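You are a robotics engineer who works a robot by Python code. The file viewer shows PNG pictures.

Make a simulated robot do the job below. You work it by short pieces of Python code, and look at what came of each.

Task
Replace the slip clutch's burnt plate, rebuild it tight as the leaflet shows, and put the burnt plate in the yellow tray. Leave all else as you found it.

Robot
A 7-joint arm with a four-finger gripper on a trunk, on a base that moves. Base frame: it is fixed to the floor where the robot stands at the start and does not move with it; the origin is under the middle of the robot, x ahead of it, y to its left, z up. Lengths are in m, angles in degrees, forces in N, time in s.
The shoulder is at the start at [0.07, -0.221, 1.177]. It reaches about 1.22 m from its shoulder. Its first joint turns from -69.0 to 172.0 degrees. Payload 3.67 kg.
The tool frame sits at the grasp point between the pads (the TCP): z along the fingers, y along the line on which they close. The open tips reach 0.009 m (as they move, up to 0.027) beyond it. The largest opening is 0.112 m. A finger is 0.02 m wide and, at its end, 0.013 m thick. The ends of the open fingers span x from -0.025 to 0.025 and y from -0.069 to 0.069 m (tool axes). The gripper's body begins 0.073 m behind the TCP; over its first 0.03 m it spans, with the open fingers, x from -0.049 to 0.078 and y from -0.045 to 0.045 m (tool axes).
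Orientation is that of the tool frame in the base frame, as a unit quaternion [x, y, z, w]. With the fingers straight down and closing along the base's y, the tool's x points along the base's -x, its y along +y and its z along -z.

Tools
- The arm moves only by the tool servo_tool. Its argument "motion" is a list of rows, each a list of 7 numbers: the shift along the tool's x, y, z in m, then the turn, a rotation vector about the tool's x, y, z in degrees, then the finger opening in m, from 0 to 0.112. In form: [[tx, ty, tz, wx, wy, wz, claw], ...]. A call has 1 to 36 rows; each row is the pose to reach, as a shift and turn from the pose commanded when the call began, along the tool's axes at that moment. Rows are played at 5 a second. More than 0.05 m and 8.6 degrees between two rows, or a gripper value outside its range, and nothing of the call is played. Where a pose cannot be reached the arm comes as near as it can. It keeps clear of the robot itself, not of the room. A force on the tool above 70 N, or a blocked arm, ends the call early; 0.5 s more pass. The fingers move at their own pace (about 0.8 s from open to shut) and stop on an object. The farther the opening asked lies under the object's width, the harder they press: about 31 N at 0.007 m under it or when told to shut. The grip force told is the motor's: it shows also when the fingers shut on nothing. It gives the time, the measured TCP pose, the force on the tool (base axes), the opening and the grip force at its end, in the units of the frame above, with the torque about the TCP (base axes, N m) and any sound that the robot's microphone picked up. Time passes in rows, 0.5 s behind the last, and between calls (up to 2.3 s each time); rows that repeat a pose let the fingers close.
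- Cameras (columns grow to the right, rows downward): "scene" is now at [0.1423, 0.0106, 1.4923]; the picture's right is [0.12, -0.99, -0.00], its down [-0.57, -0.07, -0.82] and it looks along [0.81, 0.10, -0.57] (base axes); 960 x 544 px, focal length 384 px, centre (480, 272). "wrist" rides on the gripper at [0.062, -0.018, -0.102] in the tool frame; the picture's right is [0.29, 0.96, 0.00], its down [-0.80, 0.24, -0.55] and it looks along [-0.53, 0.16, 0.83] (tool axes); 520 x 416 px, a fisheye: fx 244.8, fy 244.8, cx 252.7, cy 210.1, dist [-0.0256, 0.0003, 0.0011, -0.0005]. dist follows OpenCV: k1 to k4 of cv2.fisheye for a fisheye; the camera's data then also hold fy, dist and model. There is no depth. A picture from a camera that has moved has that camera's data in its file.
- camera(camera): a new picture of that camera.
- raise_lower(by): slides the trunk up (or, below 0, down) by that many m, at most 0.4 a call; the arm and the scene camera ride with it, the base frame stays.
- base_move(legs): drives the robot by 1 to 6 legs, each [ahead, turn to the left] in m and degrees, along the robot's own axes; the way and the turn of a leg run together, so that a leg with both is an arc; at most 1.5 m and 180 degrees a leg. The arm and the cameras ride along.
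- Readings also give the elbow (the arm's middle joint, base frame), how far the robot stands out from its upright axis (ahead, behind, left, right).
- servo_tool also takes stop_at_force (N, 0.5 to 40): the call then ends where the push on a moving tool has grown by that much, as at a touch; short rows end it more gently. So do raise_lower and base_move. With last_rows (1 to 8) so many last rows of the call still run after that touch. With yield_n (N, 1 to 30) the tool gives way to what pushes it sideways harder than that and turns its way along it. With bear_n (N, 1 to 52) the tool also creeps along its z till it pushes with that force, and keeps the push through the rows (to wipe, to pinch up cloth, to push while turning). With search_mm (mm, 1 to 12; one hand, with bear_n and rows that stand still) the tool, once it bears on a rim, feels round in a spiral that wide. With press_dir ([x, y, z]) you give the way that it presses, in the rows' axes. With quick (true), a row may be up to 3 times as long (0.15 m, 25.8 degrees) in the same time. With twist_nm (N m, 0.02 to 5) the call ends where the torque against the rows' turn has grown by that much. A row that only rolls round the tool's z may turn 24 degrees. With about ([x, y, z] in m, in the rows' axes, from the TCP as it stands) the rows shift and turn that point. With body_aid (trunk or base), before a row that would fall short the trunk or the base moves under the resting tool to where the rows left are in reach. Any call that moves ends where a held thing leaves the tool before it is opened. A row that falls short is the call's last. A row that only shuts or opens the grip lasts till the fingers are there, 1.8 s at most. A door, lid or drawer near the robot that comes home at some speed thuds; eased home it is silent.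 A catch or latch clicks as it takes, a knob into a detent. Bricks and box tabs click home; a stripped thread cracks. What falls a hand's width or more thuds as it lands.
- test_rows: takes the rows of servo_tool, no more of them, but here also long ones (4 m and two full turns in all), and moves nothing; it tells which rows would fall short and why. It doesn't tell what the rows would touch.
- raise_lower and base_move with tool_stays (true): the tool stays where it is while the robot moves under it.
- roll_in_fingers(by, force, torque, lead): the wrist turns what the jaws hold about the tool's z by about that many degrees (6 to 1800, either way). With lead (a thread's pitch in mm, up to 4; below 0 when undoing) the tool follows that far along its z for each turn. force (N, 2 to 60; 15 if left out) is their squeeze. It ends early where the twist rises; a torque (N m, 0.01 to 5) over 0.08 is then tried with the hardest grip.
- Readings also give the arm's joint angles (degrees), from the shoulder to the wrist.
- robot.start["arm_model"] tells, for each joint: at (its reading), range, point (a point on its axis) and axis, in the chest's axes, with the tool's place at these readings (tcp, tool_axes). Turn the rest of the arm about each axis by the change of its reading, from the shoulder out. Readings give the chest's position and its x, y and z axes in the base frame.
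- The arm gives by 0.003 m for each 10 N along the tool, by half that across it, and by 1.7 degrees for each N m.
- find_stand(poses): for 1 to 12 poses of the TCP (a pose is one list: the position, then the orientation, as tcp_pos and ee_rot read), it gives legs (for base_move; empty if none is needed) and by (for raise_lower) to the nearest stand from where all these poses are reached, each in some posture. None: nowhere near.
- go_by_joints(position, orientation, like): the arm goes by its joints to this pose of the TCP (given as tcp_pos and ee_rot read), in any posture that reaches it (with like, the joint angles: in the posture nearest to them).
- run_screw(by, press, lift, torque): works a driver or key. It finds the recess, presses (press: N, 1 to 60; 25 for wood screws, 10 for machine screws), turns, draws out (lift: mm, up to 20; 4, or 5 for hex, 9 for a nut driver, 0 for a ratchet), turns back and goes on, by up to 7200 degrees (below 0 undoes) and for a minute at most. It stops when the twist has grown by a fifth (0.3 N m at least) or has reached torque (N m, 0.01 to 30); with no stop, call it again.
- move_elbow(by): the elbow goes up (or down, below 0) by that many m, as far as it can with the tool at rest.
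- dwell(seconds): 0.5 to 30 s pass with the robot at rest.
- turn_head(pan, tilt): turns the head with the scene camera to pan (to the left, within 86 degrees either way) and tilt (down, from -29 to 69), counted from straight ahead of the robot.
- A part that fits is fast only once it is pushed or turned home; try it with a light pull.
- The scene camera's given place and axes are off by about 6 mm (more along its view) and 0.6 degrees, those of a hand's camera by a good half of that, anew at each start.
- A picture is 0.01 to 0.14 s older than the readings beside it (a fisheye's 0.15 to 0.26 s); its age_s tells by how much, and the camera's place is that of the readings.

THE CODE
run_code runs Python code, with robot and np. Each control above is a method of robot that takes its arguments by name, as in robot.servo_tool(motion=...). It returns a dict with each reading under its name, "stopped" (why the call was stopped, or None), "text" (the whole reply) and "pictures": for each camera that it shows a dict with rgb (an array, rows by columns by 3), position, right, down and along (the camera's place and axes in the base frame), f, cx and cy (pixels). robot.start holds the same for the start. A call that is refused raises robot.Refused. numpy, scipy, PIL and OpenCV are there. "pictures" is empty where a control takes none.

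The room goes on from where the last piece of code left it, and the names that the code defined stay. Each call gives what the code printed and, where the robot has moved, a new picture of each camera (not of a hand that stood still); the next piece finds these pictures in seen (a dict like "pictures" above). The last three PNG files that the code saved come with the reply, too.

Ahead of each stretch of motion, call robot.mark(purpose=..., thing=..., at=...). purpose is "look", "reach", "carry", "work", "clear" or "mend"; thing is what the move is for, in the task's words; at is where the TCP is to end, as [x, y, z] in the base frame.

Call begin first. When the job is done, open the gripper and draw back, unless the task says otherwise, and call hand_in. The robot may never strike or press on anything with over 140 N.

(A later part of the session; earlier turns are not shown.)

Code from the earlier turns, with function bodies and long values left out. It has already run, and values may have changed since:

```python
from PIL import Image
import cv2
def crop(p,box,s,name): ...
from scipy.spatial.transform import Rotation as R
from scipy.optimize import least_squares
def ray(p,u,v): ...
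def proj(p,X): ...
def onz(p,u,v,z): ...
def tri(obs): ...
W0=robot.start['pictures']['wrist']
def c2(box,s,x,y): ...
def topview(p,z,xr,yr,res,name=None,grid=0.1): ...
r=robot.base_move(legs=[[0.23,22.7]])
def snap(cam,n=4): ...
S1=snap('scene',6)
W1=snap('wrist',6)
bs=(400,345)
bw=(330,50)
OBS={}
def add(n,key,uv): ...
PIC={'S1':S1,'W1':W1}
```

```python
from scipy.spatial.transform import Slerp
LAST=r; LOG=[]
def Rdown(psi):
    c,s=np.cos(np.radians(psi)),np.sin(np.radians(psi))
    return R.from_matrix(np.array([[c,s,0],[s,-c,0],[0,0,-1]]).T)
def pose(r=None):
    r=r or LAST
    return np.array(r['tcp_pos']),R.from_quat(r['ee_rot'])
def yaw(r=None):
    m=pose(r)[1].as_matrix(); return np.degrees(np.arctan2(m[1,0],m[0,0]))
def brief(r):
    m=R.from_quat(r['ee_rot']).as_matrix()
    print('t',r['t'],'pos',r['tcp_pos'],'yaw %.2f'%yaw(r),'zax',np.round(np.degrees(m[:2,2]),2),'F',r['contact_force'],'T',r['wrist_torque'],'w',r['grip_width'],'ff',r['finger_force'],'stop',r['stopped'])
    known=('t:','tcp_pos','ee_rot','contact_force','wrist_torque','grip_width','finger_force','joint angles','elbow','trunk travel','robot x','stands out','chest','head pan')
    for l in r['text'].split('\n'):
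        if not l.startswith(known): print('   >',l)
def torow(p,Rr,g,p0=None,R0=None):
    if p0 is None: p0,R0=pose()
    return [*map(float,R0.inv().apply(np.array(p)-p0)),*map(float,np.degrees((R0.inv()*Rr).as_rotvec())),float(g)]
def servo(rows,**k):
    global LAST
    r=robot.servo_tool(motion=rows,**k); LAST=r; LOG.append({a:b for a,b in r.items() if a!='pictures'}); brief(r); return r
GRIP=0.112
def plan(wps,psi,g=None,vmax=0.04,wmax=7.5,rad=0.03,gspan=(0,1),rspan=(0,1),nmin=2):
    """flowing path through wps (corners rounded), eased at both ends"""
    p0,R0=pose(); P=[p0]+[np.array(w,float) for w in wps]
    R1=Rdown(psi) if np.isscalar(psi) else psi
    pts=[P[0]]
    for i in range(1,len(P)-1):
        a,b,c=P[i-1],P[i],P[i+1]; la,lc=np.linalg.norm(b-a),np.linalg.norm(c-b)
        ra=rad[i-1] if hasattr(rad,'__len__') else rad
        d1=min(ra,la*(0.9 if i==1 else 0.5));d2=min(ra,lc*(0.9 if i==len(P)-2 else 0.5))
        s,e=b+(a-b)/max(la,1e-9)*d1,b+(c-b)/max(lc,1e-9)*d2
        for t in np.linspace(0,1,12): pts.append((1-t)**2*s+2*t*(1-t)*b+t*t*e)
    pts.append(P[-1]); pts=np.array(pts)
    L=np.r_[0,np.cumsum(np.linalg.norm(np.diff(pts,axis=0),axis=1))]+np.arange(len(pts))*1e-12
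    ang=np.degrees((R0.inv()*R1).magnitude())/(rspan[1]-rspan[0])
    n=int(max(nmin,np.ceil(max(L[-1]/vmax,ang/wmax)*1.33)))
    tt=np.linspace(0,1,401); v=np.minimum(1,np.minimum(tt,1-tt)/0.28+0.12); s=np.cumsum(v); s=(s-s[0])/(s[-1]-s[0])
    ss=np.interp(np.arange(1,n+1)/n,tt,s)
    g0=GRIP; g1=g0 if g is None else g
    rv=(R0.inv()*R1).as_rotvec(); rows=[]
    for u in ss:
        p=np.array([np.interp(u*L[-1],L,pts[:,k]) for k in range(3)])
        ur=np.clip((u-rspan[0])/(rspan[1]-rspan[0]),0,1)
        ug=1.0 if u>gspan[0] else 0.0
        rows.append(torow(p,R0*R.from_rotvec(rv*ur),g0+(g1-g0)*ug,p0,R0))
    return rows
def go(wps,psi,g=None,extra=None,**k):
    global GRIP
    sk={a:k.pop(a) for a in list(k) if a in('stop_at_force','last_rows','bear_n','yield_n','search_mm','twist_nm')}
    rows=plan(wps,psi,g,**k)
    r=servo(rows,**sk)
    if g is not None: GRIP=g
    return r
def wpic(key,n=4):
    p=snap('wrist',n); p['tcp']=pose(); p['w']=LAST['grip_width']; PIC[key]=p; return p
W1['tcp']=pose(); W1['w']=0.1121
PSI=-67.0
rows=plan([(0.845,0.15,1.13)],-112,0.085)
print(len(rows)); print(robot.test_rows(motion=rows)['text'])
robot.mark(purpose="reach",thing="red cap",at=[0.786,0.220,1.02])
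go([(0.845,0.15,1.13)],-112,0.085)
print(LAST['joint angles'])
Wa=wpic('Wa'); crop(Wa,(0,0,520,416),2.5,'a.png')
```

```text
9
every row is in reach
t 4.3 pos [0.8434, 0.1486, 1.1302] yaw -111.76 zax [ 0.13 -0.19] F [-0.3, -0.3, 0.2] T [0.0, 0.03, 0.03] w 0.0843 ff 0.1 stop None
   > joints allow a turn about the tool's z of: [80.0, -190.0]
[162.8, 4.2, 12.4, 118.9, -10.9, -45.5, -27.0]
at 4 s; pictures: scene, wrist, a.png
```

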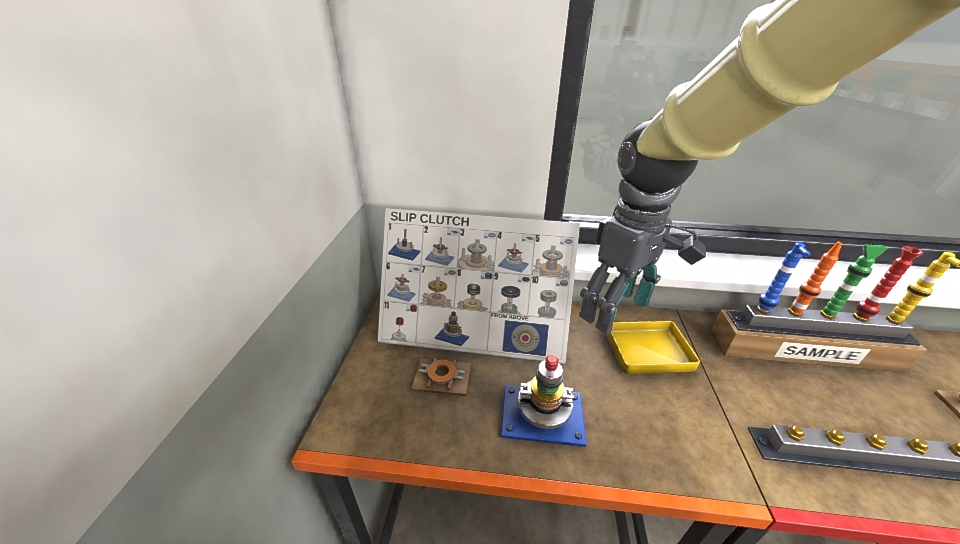

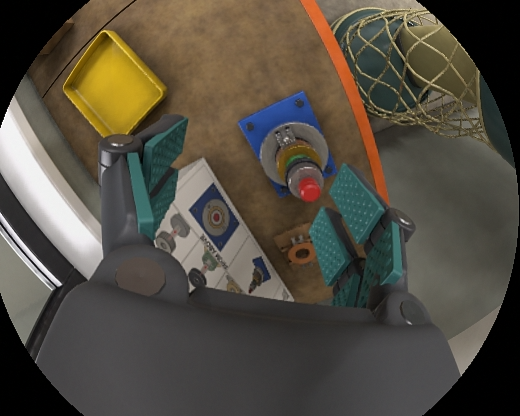

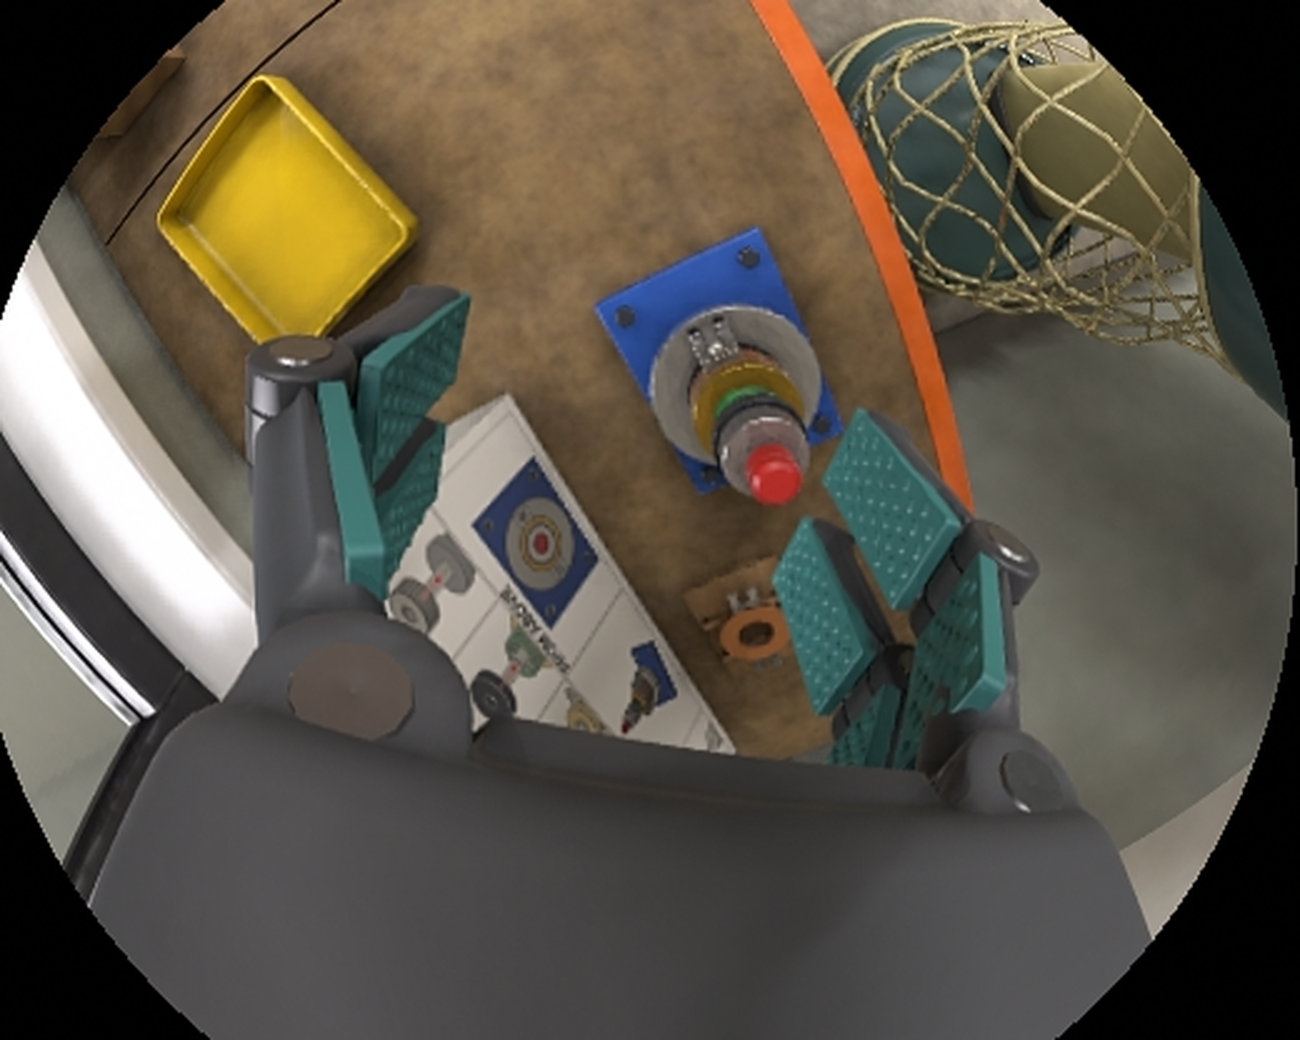

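```python
go([(0.795,0.200,1.072)],PSI,0.062)
print(LAST['joint angles'])
Wb=wpic('Wb'); crop(Wb,(0,0,520,416),2.5,'a.png')
crop(Wa,(225,80,355,280),6,'b.png')
crop(Wb,(190,80,370,280),6,'c.png')
```

```text
t 6.4 pos [0.7928, 0.2008, 1.0733] yaw -67.32 zax [-0.25  0.03] F [0.2, 0.7, 0.5] T [-0.01, 0.0, 0.02] w 0.062 ff 0.0 stop None
   > joints allow a turn about the tool's z of: [110.0, -150.0]
[155.9, 8.1, 24.0, 122.3, -25.4, -41.0, -50.8]
at 6 s; pictures: scene, wrist, a.png, b.png, c.png
```

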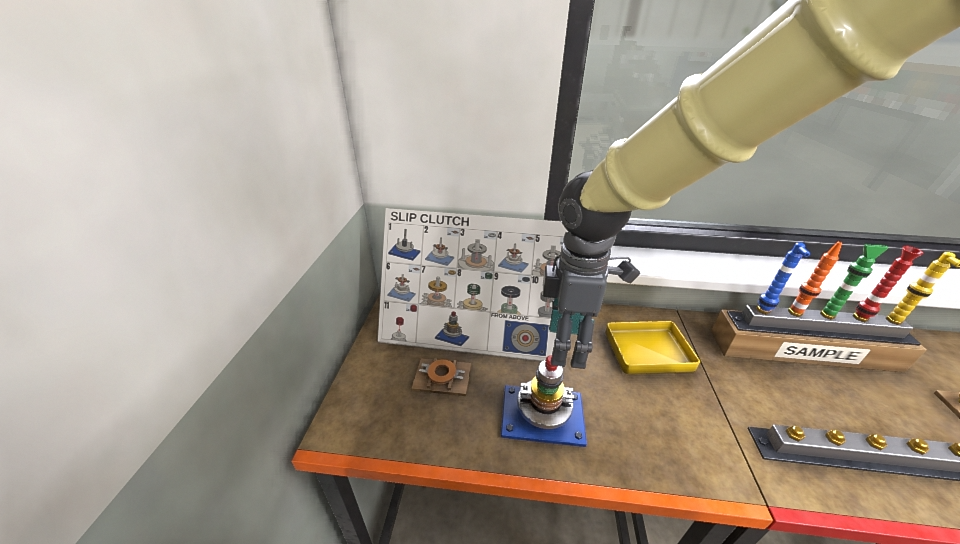

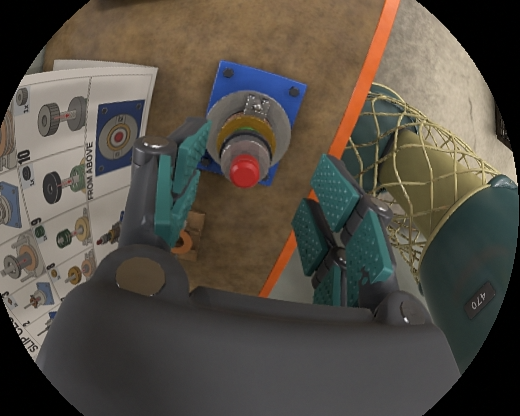

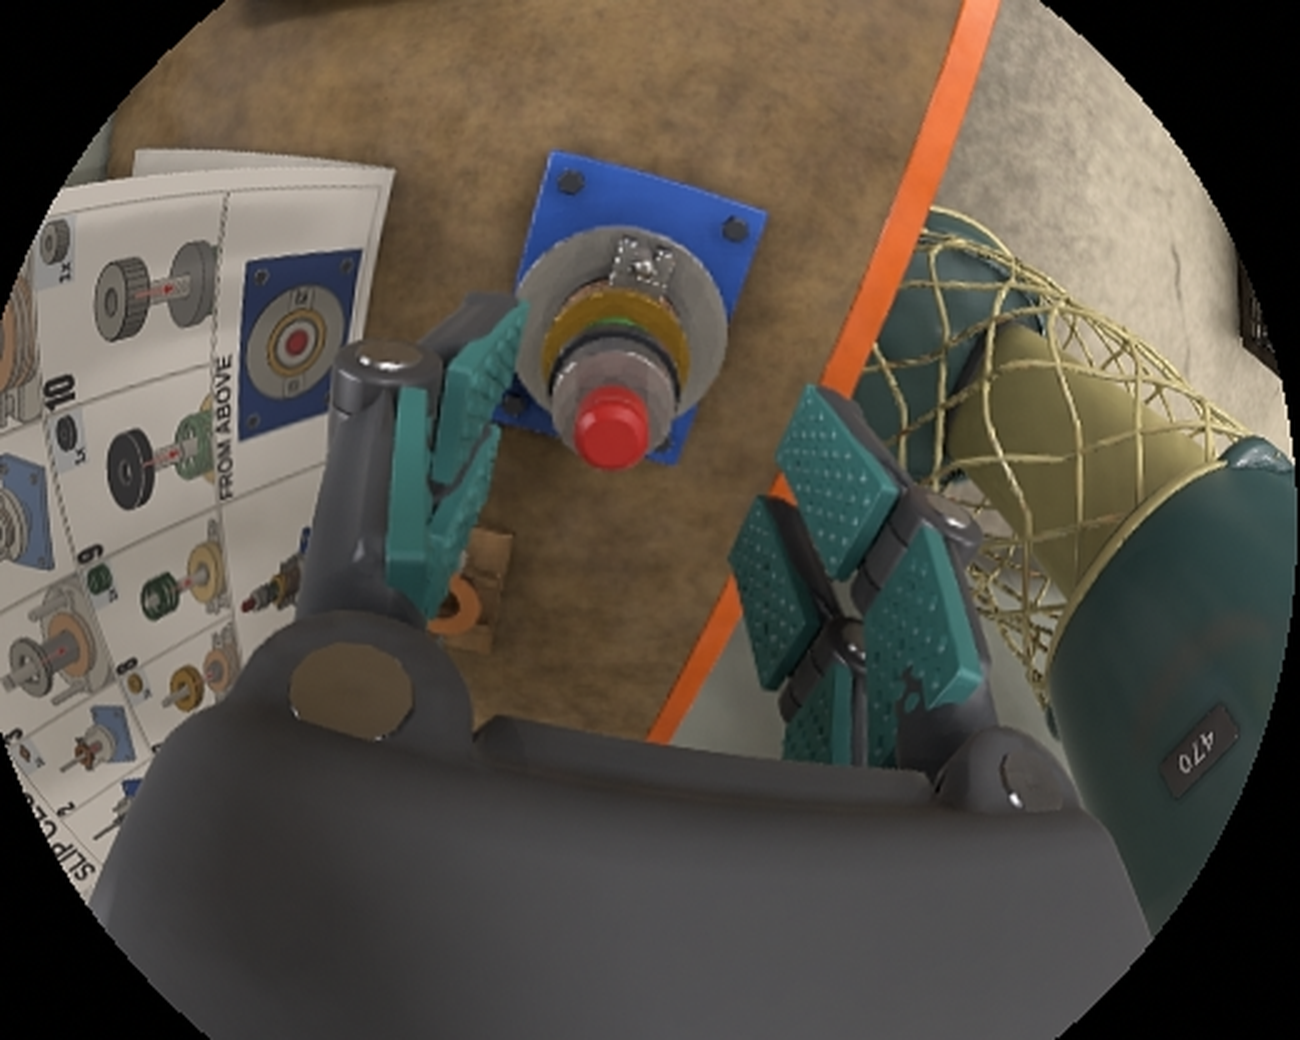

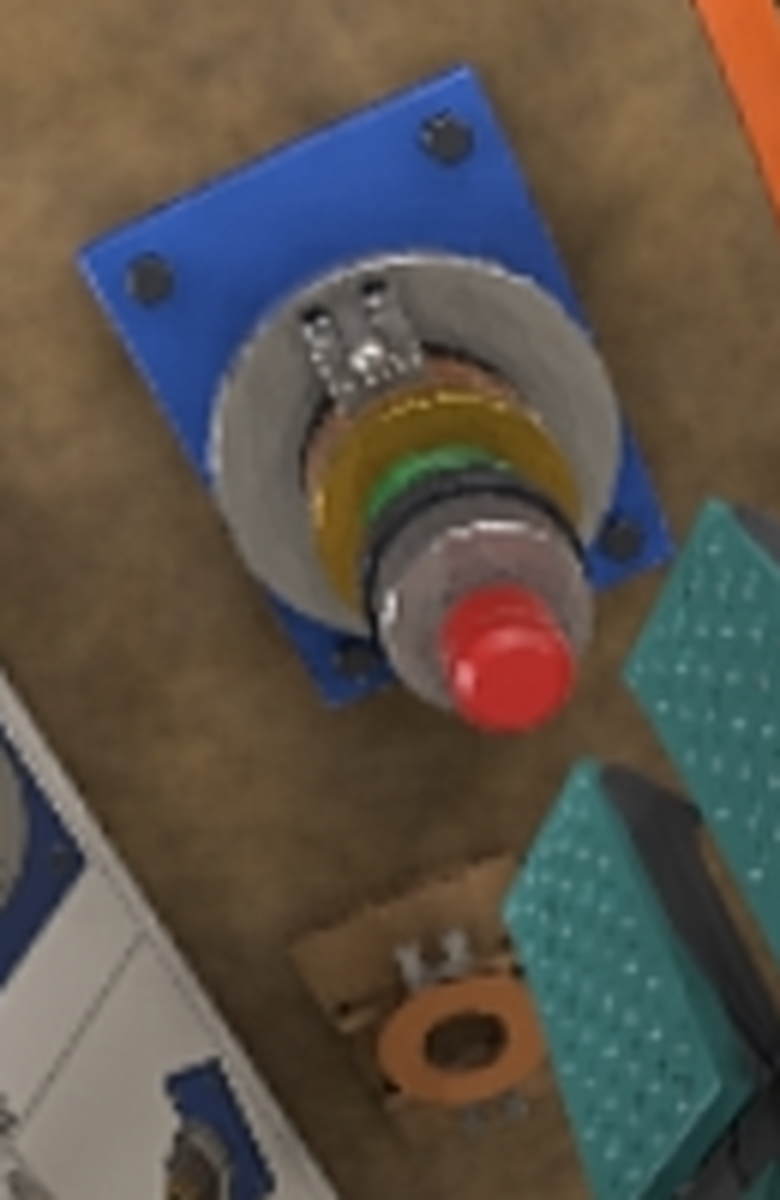

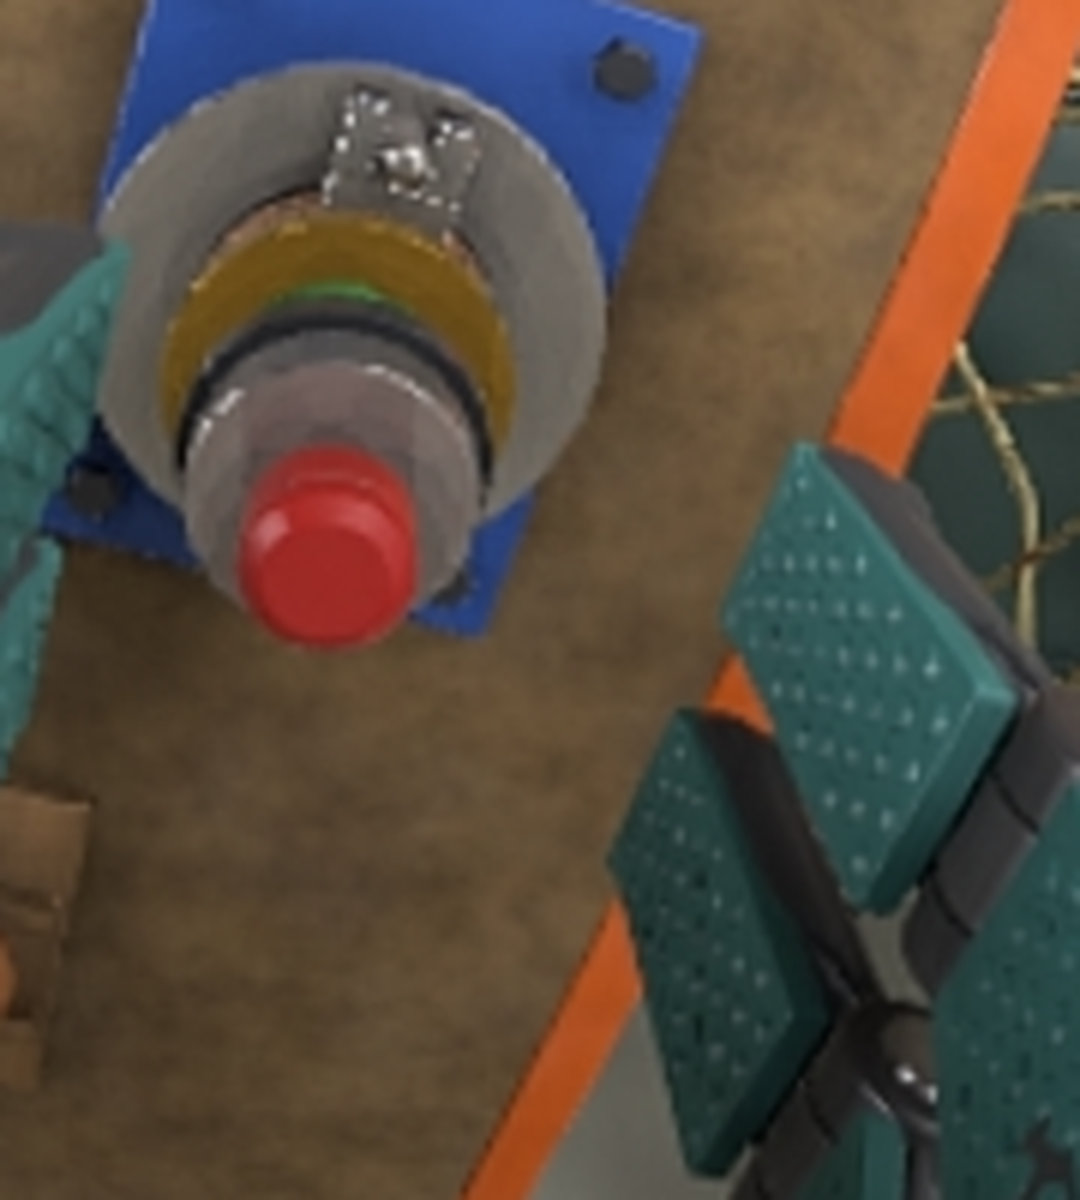

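```python
c=robot.camera(camera='wrist'); print(c['text']); print(c.keys())
for k in ['W1','Wa','Wb']:
    p=PIC[k]; t,Rt=p['tcp']
    print(k,Rt.inv().apply(p['position']-t),Rt.inv().apply(p['right']),Rt.inv().apply(p['down']),Rt.inv().apply(p['along']))
crop(Wb,(200,50,320,200),9,'a.png')
im=Image.fromarray(Wb['rgb']).crop((0,55,170,350)).rotate(-90,expand=True); im.resize((im.width*5,im.height*5),Image.LANCZOS).save('b.png')
```

```text
taken
dict_keys(['stopped', 'text', 'taken', 'pictures'])
W1 [ 0.0619 -0.0193 -0.1042] [0.2905 0.9569 0.0007] [-0.796   0.2421 -0.5547] [-0.5309  0.1606  0.832 ]
Wa [ 0.0631 -0.0166 -0.103 ] [ 0.2858  0.9584 -0.0005] [-0.7972  0.2374 -0.5552] [-0.532   0.159   0.8318]
Wb [ 0.0611 -0.02   -0.1027] [ 0.2891  0.9573 -0.0004] [-0.7972  0.2404 -0.5538] [-0.5301  0.1604  0.8326]
at 6 s; pictures: a.png, b.png
```

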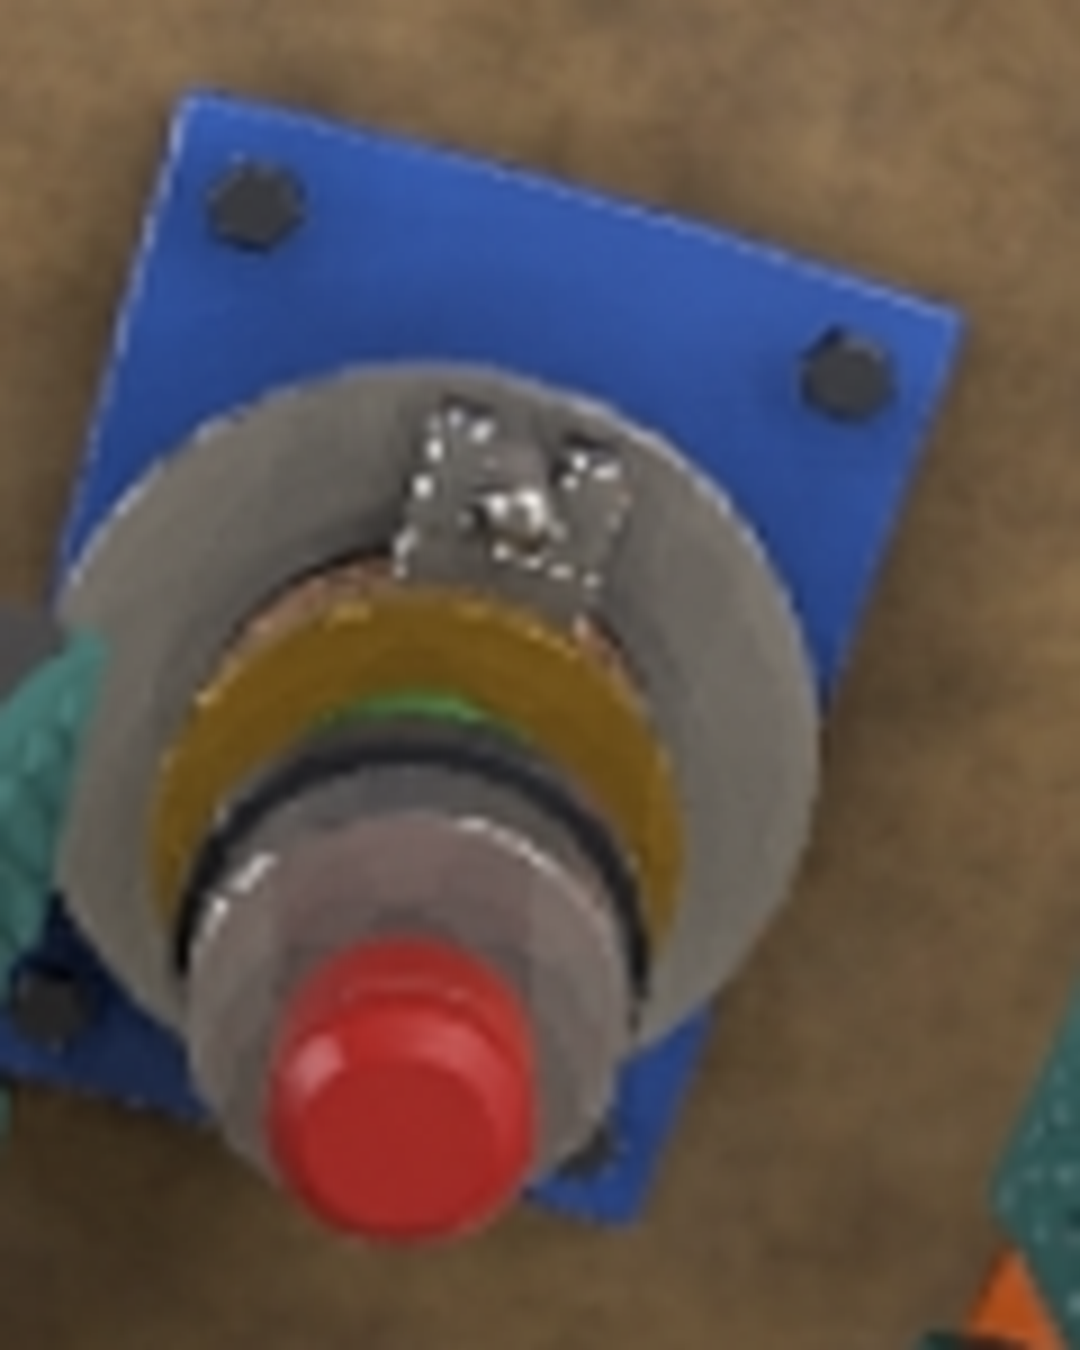

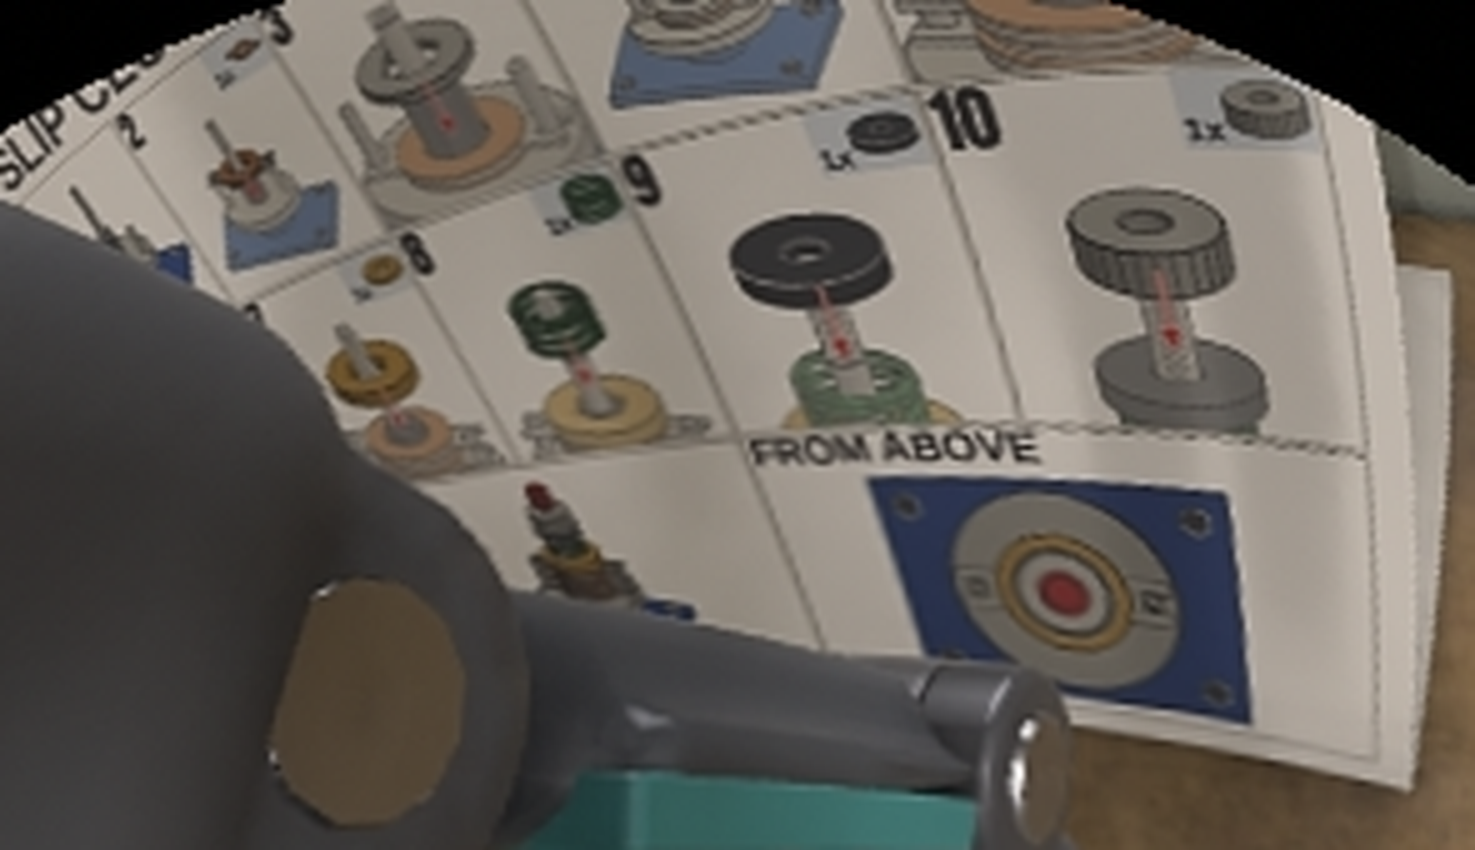

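```python
def camR(p): 
    return R.from_matrix(np.c_[p['right'],p['down'],p['along']])
W0['tcp']=pose(robot.start)
ms=[];Rs=[]
for p in [W0,W1,Wa,Wb]:
    t,Rt=p['tcp']; ms.append(Rt.inv().apply(p['position']-t)); Rs.append((Rt.inv()*camR(p)).as_quat())
print(np.array(ms)); 
MP=np.mean(ms,0); MR=R.from_quat(Rs).mean(); print(MP,MR.as_matrix().T)
def toolfromcam(p):
    Rt=camR(p)*MR.inv(); return p['position']-Rt.apply(MP),Rt
# commanded chain
ra=torow((0.845,0.15,1.13),Rdown(-112),0,*W1['tcp']); rb=torow((0.795,0.2,1.072),Rdown(PSI),0,*Wa['tcp'])
def apply_row(P,row): return P[0]+P[1].apply(row[:3]),P[1]*R.from_rotvec(np.radians(row[3:6]))
for a,b,row in [(W1,Wa,ra),(Wa,Wb,rb)]:
    e=apply_row(toolfromcam(a),row); m=toolfromcam(b)
    print('cam ',m[0],m[0]-e[0],np.degrees((m[1]*e[1].inv()).as_rotvec()))
    e=apply_row(a['tcp'],row); m=b['tcp']
    print('read',m[0],m[0]-e[0],np.degrees((m[1]*e[1].inv()).as_rotvec()))
print(seen['wrist']['position'],Wb['position'],[robot.camera(camera='wrist')['pictures']['wrist']['position'] for i in range(3)])
print(S1['position'],seen['scene']['position'],S1['along'],seen['scene']['along'])
```

```text
[[ 0.0606 -0.0191 -0.1031]
 [ 0.0619 -0.0193 -0.1042]
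 [ 0.0631 -0.0166 -0.103 ]
 [ 0.0611 -0.02   -0.1027]]
[ 0.0617 -0.0188 -0.1033] [[ 0.2883  0.9575 -0.0004]
 [-0.7971  0.2398 -0.5541]
 [-0.5305  0.16    0.8324]]
cam  [0.841  0.1482 1.13  ] [-0.0039 -0.001  -0.0008] [-0.0949 -0.0566 -0.0473]
read [0.8434 0.1486 1.1302] [-0.0016 -0.0014  0.0002] [-0.19   -0.1281  0.2381]
cam  [0.7937 0.2017 1.0727] [0.001  0.0019 0.0008] [-0.0616  0.2424 -0.1199]
read [0.7928 0.2008 1.0733] [-0.0022  0.0008  0.0013] [ 0.031   0.2545 -0.3165]
[0.8353 0.1521 1.1758] [0.8353 0.1521 1.1758] [array([0.8353, 0.1521, 1.1758]), array([0.8353, 0.1521, 1.1758]), array([0.8353, 0.1521, 1.1758])]
[0.3542 0.1114 1.492 ] [0.3521 0.1103 1.4923] [ 0.7101  0.4049 -0.576 ] [ 0.7105  0.4055 -0.5751]
at 6 s; pictures: none, as the robot has not moved
```

```python
def gridcrop(p,box,s,step=10,gain=1.0):
    a=p['rgb'] if isinstance(p,dict) else p
    if gain!=1: a=np.clip(255*(a/255.)**(1/gain),0,255).astype(np.uint8)
    im=np.array(Image.fromarray(a).crop(box).resize((int((box[2]-box[0])*s),int((box[3]-box[1])*s)),Image.BICUBIC))
    if step:
        for x in range(-(-box[0]//step)*step,box[2],step):
            c=int((x-box[0]+0.5)*s); cv2.line(im,(c,0),(c,8),(255,255,0),1); cv2.putText(im,str(x),(c-12,22),0,0.4,(255,255,0),1)
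        for y in range(-(-box[1]//step)*step,box[3],step):
            c=int((y-box[1]+0.5)*s); cv2.line(im,(0,c),(8,c),(255,255,0),1); cv2.putText(im,str(y),(10,c+4),0,0.4,(255,255,0),1)
    return im
def save(im,n): Image.fromarray(im).save(n)
for p,n,bl,br in [(W1,'a.png',(100,105,170,255),(325,155,425,315)),(Wa,'b.png',(130,105,200,255),(300,150,400,310)),(Wb,'c.png',(155,105,225,255),(280,140,380,300))]:
    A=gridcrop(p,(bl[0],bl[1],bl[2],bl[1]+160),7,0,1.2);B=gridcrop(p,br,7,0,1.2)
    save(np.hstack([A,B]),n)
```

```text
at 6 s; pictures: a.png, b.png, c.png
```

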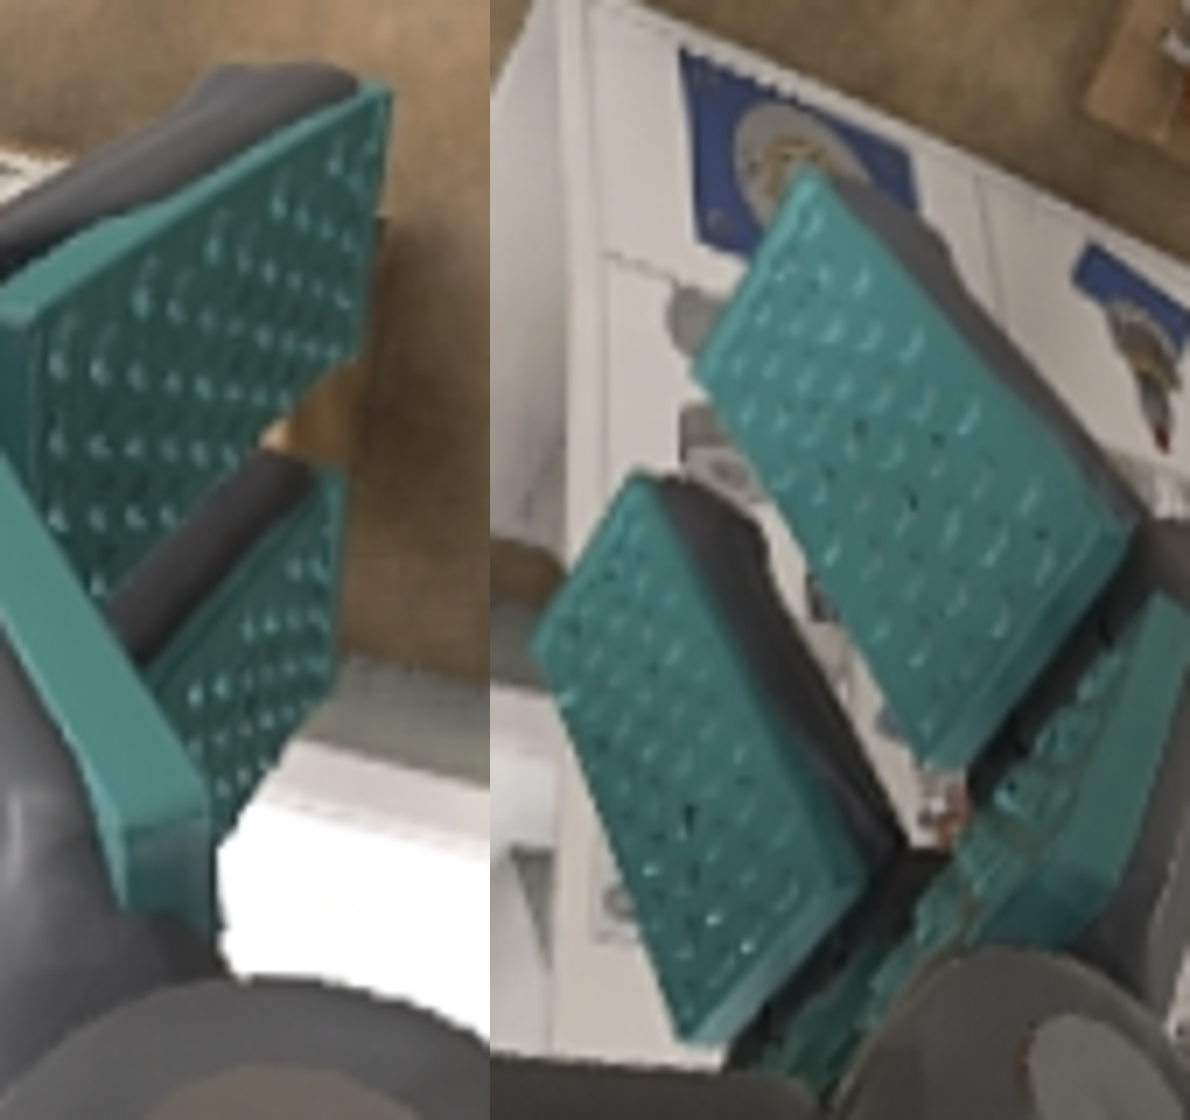

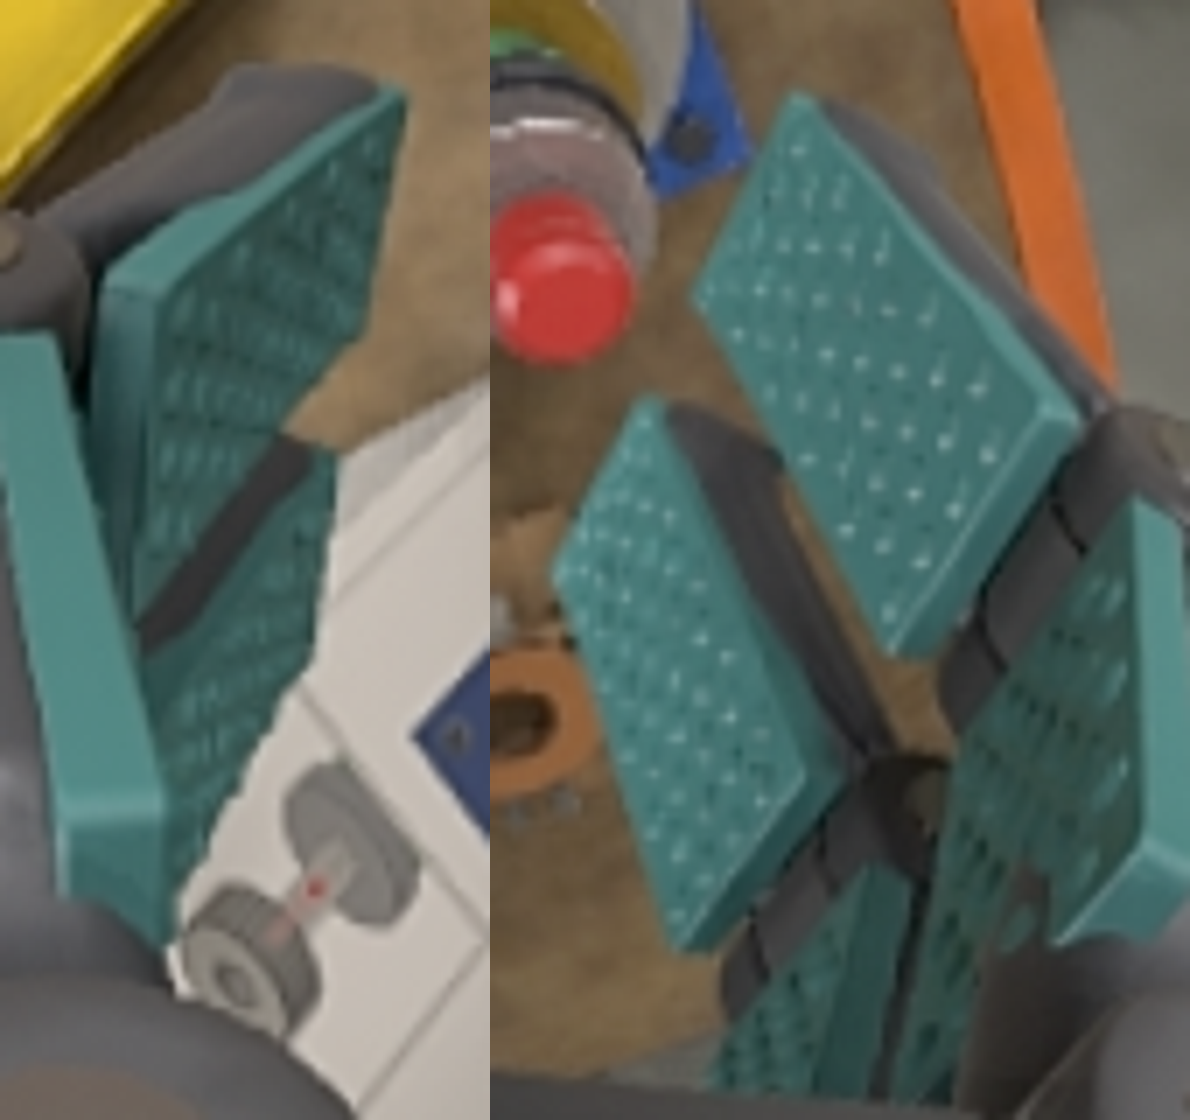

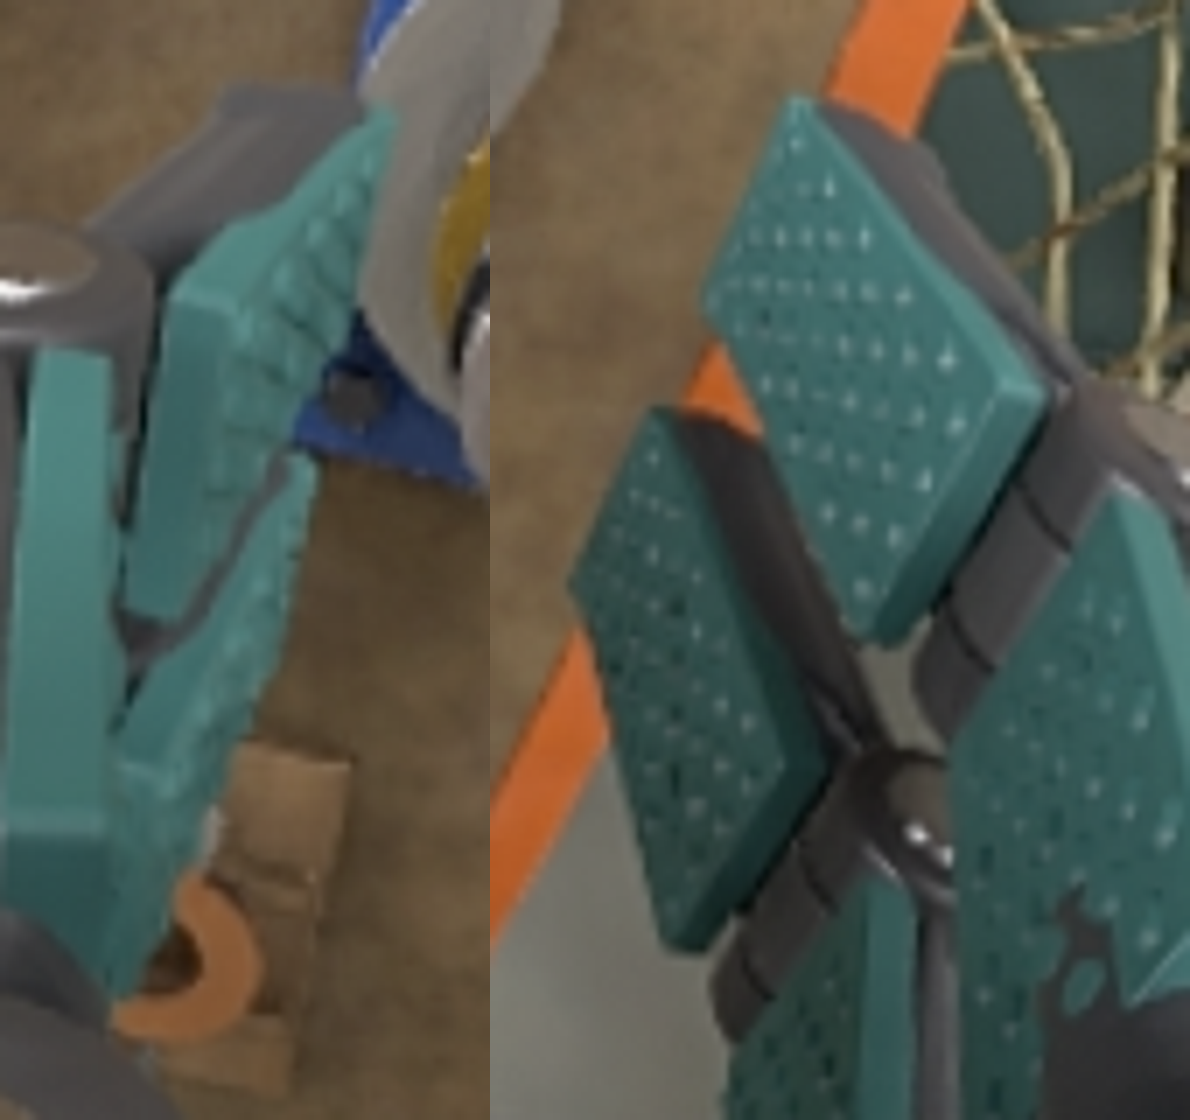

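```python
# pad corners: (side, xindex 0..3 from near to far, end 0 tip/1 root, crop x, crop y)
PAD={'W1':(0.112,(100,105),(325,155),[(-1,0,0,392,92),(-1,1,0,357,357),(-1,2,0,348,470),(-1,3,0,335,690),(1,0,0,800,168),(1,1,0,692,373),(1,2,0,632,472),(1,3,0,528,650),(1,0,1,1105,535),(1,1,1,922,765),(1,2,1,840,880),(1,3,1,680,1038),(-1,0,1,28,320)]),
'Wa':(0.0847,(130,105),(300,150),[(-1,0,0,408,97),(-1,1,0,363,338),(-1,2,0,336,457),(-1,3,0,310,665),(1,0,0,790,94),(1,1,0,692,298),(1,2,0,642,398),(1,3,0,550,578),(1,0,1,1043,415),(1,1,1,890,652),(1,2,1,805,770),(1,3,1,672,948),(-1,0,1,156,298)]),
'Wb':(0.062,(155,105),(280,140),[(-1,0,0,396,118),(-1,2,0,317,468),(1,0,0,789,98),(1,1,0,703,303),(1,2,0,652,410),(1,3,0,568,582),(1,0,1,1003,385),(1,1,1,862,638),(1,2,1,785,760),(1,3,1,667,945),(-1,0,1,238,312),(-1,1,1,178,620),(-1,2,1,175,780)])}
def mkcam(base,pos,Rc):
    m=Rc.as_matrix(); q=dict(base); q.update(position=np.array(pos),right=m[:,0],down=m[:,1],along=m[:,2]); return q
def padres(cp,cR,zs,a,b,L,dy):
    cam=mkcam(W1,cp,cR); out=[]
    for (k,(w,bl,br,pts)),z in zip(PAD.items(),zs):
        for s,i,e,x,y in pts:
            uv=c2(bl,7,x,y) if s<0 else c2(br,7,x-490,y)
            out+=list(proj(cam,[[a,b,-b,-a][i],s*(w/2+dy),z-e*L])[0]-uv)
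    return np.array(out)
def f(x):
    return np.r_[padres(MP+x[:3],R.from_rotvec(x[3:6])*MR,x[6:9],*x[9:13])/0.5,x[:3]/0.003,x[3:6]/0.007,(x[6]-0.009)/0.0005,(x[9]-0.025)/0.0005,x[12]/0.001]
s=least_squares(f,np.r_[np.zeros(6),0.009,0.018,0.022,0.025,0.005,0.037,0],x_scale=0.001)
x=s.x;print(x[:3]*1000,np.degrees(x[3:6]),x[6:]*1000, np.sqrt(np.mean(s.fun[:-9]**2))*0.5)
print(np.sqrt(np.diag(np.linalg.inv(s.jac.T@s.jac)))*1000)
print(np.round(s.fun[:-9].reshape(-1,2).T*0.5,1))
for n,uv in [('sFR',(446,139)),('sBR',(150,279)),('sFL',(621,538)),('sBL',(355,657)),('cap',(511,681)),('spare',(464,1041)),('cFR',(467,66)),('bdFR',None),('bdBR',(289,947)),('pinR',(367,357)),('cBR',(78,256))]:
    if uv: add(n,'Wa',c2((225,80),6,*uv))
for n,uv in [('sFR',(847,377)),('sBR',(255,207)),('sBL',(52,1003)),('cap',(400,1140)),('cFR',(964,317)),('pinR',(517,517)),('cBR',(185,92))]:
    add(n,'Wb',c2((200,50),9,*uv))
add('bdFR','Wb',c2((280,140),7,0,0)); add('bdFR','Wb',c2((155,105),7,350,765))
add('cBR','W1',c2((330,50),8,70,490)); add('cBR','S1',c2((400,345),7,1265,338))
```

```text
[-5.2488 -0.2828  0.2536] [-0.165   0.8767  0.4049] [ 8.993  19.8303 25.3907 24.7542  5.3218 46.8703  1.6216] 0.9167151342245267
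[0.3332 0.2859 0.7202 1.8058 2.0815 1.207  0.4934 0.53   0.5505 0.1379 0.0707 0.2864 0.2146]
[[-0.3 -0.2 -0.7 -1.  -0.   0.3  0.7  1.4 -1.1  0.5 -0.6  0.7  1.9 -1.  -1.  -0.  -0.5  0.   0.6  0.5  1.2 -0.7 -0.8  0.   0.1  2.7 -1.5 -1.3  0.3  0.1  0.9
   1.5 -1.2 -1.2 -0.4 -0.5  0.7  1.3 -1.4]
 [ 0.3 -1.3  0.9 -0.4 -0.  -0.6 -0.3 -1.7 -0.9  0.5  0.2  2.5  0.4  0.2 -0.3  0.  -0.9  0.4 -0.1  0.2 -1.1 -1.1  0.7  0.8  1.8 -0.1 -0.3 -1.   0.2 -0.2 -0.7
  -0.5 -0.8  0.   0.2  1.3 -0.5  1.4  0.1]]
at 6 s; pictures: none, as the robot has not moved
```

```python
def padres(cp,cR,zs,a,b,L,dy,dyr):
    cam=mkcam(W1,cp,cR); out=[]
    for (k,(w,bl,br,pts)),z,dr in zip(PAD.items(),zs,dyr):
        for s,i,e,x,y in pts:
            uv=c2(bl,7,x,y) if s<0 else c2(br,7,x-490,y)
            out+=list(proj(cam,[[a,b,-b,-a][i],s*(w/2+dy+e*dr),z-e*L])[0]-uv)
    return np.array(out)
def f(x):
    return np.r_[padres(MP+x[:3],R.from_rotvec(x[3:6])*MR,x[6:9],*x[9:13],x[13:16])/0.5,x[:3]/0.003,x[3:6]/0.007,(x[6]-0.009)/0.0005,(x[9]-0.025)/0.0005,x[12]/0.001]
s=least_squares(f,np.r_[np.zeros(6),0.009,0.018,0.022,0.025,0.005,0.037,0,0,0,0],x_scale=0.001)
x=s.x;print(x[:3]*1000,np.degrees(x[3:6]),x[6:]*1000, np.sqrt(np.mean(s.fun[:-9]**2))*0.5)
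print(np.sqrt(np.diag(np.linalg.inv(s.jac.T@s.jac)))*1000)
print(np.round(s.fun[:-9].reshape(-1,2).T*0.5,1))
# joint BA
names=[n for n in OBS if len(OBS[n])>=2]
X0={n:tri([(PIC[k],*uv) for k,uv in OBS[n].items()])[0] for n in names}
keys=['W1','Wa','Wb']; chain=[('W1','Wa',ra),('Wa','Wb',rb)]
def unpack(x):
    T={k:(PIC[k]['tcp'][0]+x[22+6*i:25+6*i],R.from_rotvec(x[25+6*i:28+6*i])*PIC[k]['tcp'][1]) for i,k in enumerate(keys)}
    cp,cR=MP+x[:3],R.from_rotvec(x[3:6])*MR
    C={k:mkcam(PIC[k],T[k][0]+T[k][1].apply(cp),T[k][1]*cR) for k in keys}
    C['S1']=mkcam(S1,S1['position']+x[16:19],R.from_rotvec(x[19:22])*camR(S1))
    o=22+6*len(keys); X={n:x[o+3*i:o+3*i+3] for i,n in enumerate(names)}
    return T,C,X,cp,cR
def F(x,v=False):
    T,C,X,cp,cR=unpack(x); out=[f(x[:16]),x[16:19]/0.005,x[19:22]/0.01]
    for k in keys:
        for t in (PIC[k]['tcp'],toolfromcam(PIC[k])):
            out+=[(T[k][0]-t[0])/0.001,(T[k][1]*t[1].inv()).as_rotvec()/0.002]
    for a,b,row in chain:
        e=apply_row(T[a],row); out+=[(T[b][0]-e[0])/0.0007,(T[b][1]*e[1].inv()).as_rotvec()/0.003]
        if v: print(a,b,(T[b][0]-e[0])*1000,np.degrees((T[b][1]*e[1].inv()).as_rotvec()))
    for n in names:
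        for k,uv in OBS[n].items():
            if k in C:
                out.append((proj(C[k],X[n])[0]-uv)/(0.3 if n[0]=='s' or n=='cap' else 0.6))
                if v: print(n,k,np.round(proj(C[k],X[n])[0]-uv,2),end='; ')
        if v: print()
    out.append(np.diff([X[n][2] for n in('sFR','sFL','sBL','sBR')])/0.0002)
    return np.concatenate(out)
x0=np.r_[x,np.zeros(6+6*len(keys)),np.concatenate([X0[n] for n in names])]
s=least_squares(F,x0,x_scale=0.001,loss='soft_l1',f_scale=2);xb=s.x
F(xb,True);T,C,X,cp,cR=unpack(xb)
print(xb[:3]*1000,np.degrees(xb[3:6]),xb[6:16]*1000,xb[16:19]*1000,np.degrees(xb[19:22]))
for n in names: print(n,X[n])
for k in keys: print(k,T[k][0],PIC[k]['tcp'][0])
print(np.mean([X[n] for n in('sFR','sFL','sBL','sBR')],0))
```

```text
[-3.3921 -0.9625  3.4435] [-0.4432 -0.4393  0.1523] [ 8.9043 19.4084 24.5212 24.8071  5.3397 43.9524  0.4643  2.299   2.0104  1.5083] 0.5223628777104242
[0.4435 0.3134 0.8387 1.9331 2.7767 1.3013 0.4936 0.5367 0.5515 0.1666 0.074  0.3657 0.2832 0.2285 0.174  0.1473]
[[ 0.2  0.3 -0.2 -0.4  0.3 -0.1 -0.   0.2 -0.7  0.6 -0.6  0.7 -0.1  0.1 -0.1  0.8  0.3  0.2  0.1 -0.2  0.1  0.3 -0.2  0.5  0.4  0.8 -0.  -0.2  0.4 -0.4  0.1
   0.3 -0.3 -0.8 -0.2 -0.5 -0.1  0.6 -2. ]
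 [ 0.2 -0.8  1.6  0.4  0.5 -0.   0.3 -1.3 -0.2  0.  -0.8  0.6  0.1 -0.1  0.   0.5 -0.3  0.4  0.2  0.5 -0.9 -0.4  0.5  0.2  0.3 -0.5 -0.5 -0.3  0.1  0.1 -0.3
  -0.1  0.   0.1 -0.1  0.3 -0.5  1.  -0.5]]
W1 Wa [-0.7129 -0.2072 -0.0847] [-0.1245 -0.1074  0.0817]
Wa Wb [ 0.2075 -0.0413  0.0348] [ 0.0367  0.171  -0.2114]
sFR S1 [0.09 0.08]; sFR W1 [ 0.15 -0.38]; sFR Wa [-0.19  0.02]; sFR Wb [-0.17  0.09]; 
sFL S1 [-0.08  0.25]; sFL W1 [0.07 0.37]; sFL Wa [-0.1  -0.23]; 
sBL S1 [ 0.14 -0.08]; sBL W1 [-0.18 -0.69]; sBL Wa [-0.03 -0.09]; sBL Wb [-0.28  0.39]; 
sBR S1 [-0.02 -0.23]; sBR W1 [0.23 0.02]; sBR Wa [-0.11  0.1 ]; sBR Wb [ 0.24 -0.13]; 
cap S1 [-0.05  0.04]; cap W1 [-0.08  0.09]; cap Wa [0.36 0.41]; cap Wb [ 0.02 -0.36]; 
spare S1 [-0.03 -0.11]; spare W1 [-0.06  0.31]; spare Wa [ 0.23 -0.28]; 
cFR S1 [-0.   -0.21]; cFR W1 [-0.25 -0.71]; cFR Wa [-0.03  0.15]; cFR Wb [-0.15  0.17]; 
bdFR S1 [ 0.02 -0.05]; bdFR W1 [-0.34 -0.36]; bdFR Wb [-0.15  0.28]; 
bdFL S1 [0.03 0.06]; bdFL W1 [0.04 0.08]; 
bdBR S1 [-0.01 -0.07]; bdBR W1 [-0.01  0.2 ]; bdBR Wa [ 0.14 -0.19]; 
pinR S1 [-0.16  0.08]; pinR W1 [ 0.27 -0.15]; pinR Wa [0.09 0.14]; pinR Wb [-0.08 -0.35]; 
cBR Wa [-0.29 -0.07]; cBR Wb [ 0.36 -0.03]; cBR W1 [0.31 0.77]; cBR S1 [0.03 0.28]; 
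[-3.3571 -0.8886  2.5755] [-0.3757 -0.2502  0.1864] [ 8.947  19.6099 24.7565 24.9018  5.3839 44.4239  0.749   2.2374  1.9355  1.464 ] [-4.1846 -2.6283  1.6237] [-0.2335 -0.3854 -0.2351]
sFR [0.7759 0.1462 0.8728]
sFL [0.7286 0.2577 0.8728]
sBL [0.8041 0.2898 0.8728]
sBR [0.851  0.1776 0.8727]
cap [0.7902 0.2178 1.0144]
spare [0.7703 0.4323 0.8829]
cFR [0.7687 0.1285 0.8677]
bdFR [0.7559 0.3657 0.8681]
bdFL [0.714  0.4662 0.868 ]
bdBR [0.827  0.3965 0.8692]
pinR [0.805  0.1825 0.9357]
cBR [0.8687 0.1706 0.8678]
W1 [0.9602 0.0365 1.211 ] [0.9617 0.0369 1.2104]
Wa [0.8426 0.1492 1.1305] [0.8434 0.1486 1.1302]
Wb [0.7945 0.2006 1.0724] [0.7928 0.2008 1.0733]
[0.7899 0.2178 0.8728]
at 6 s; pictures: none, as the robot has not moved
```

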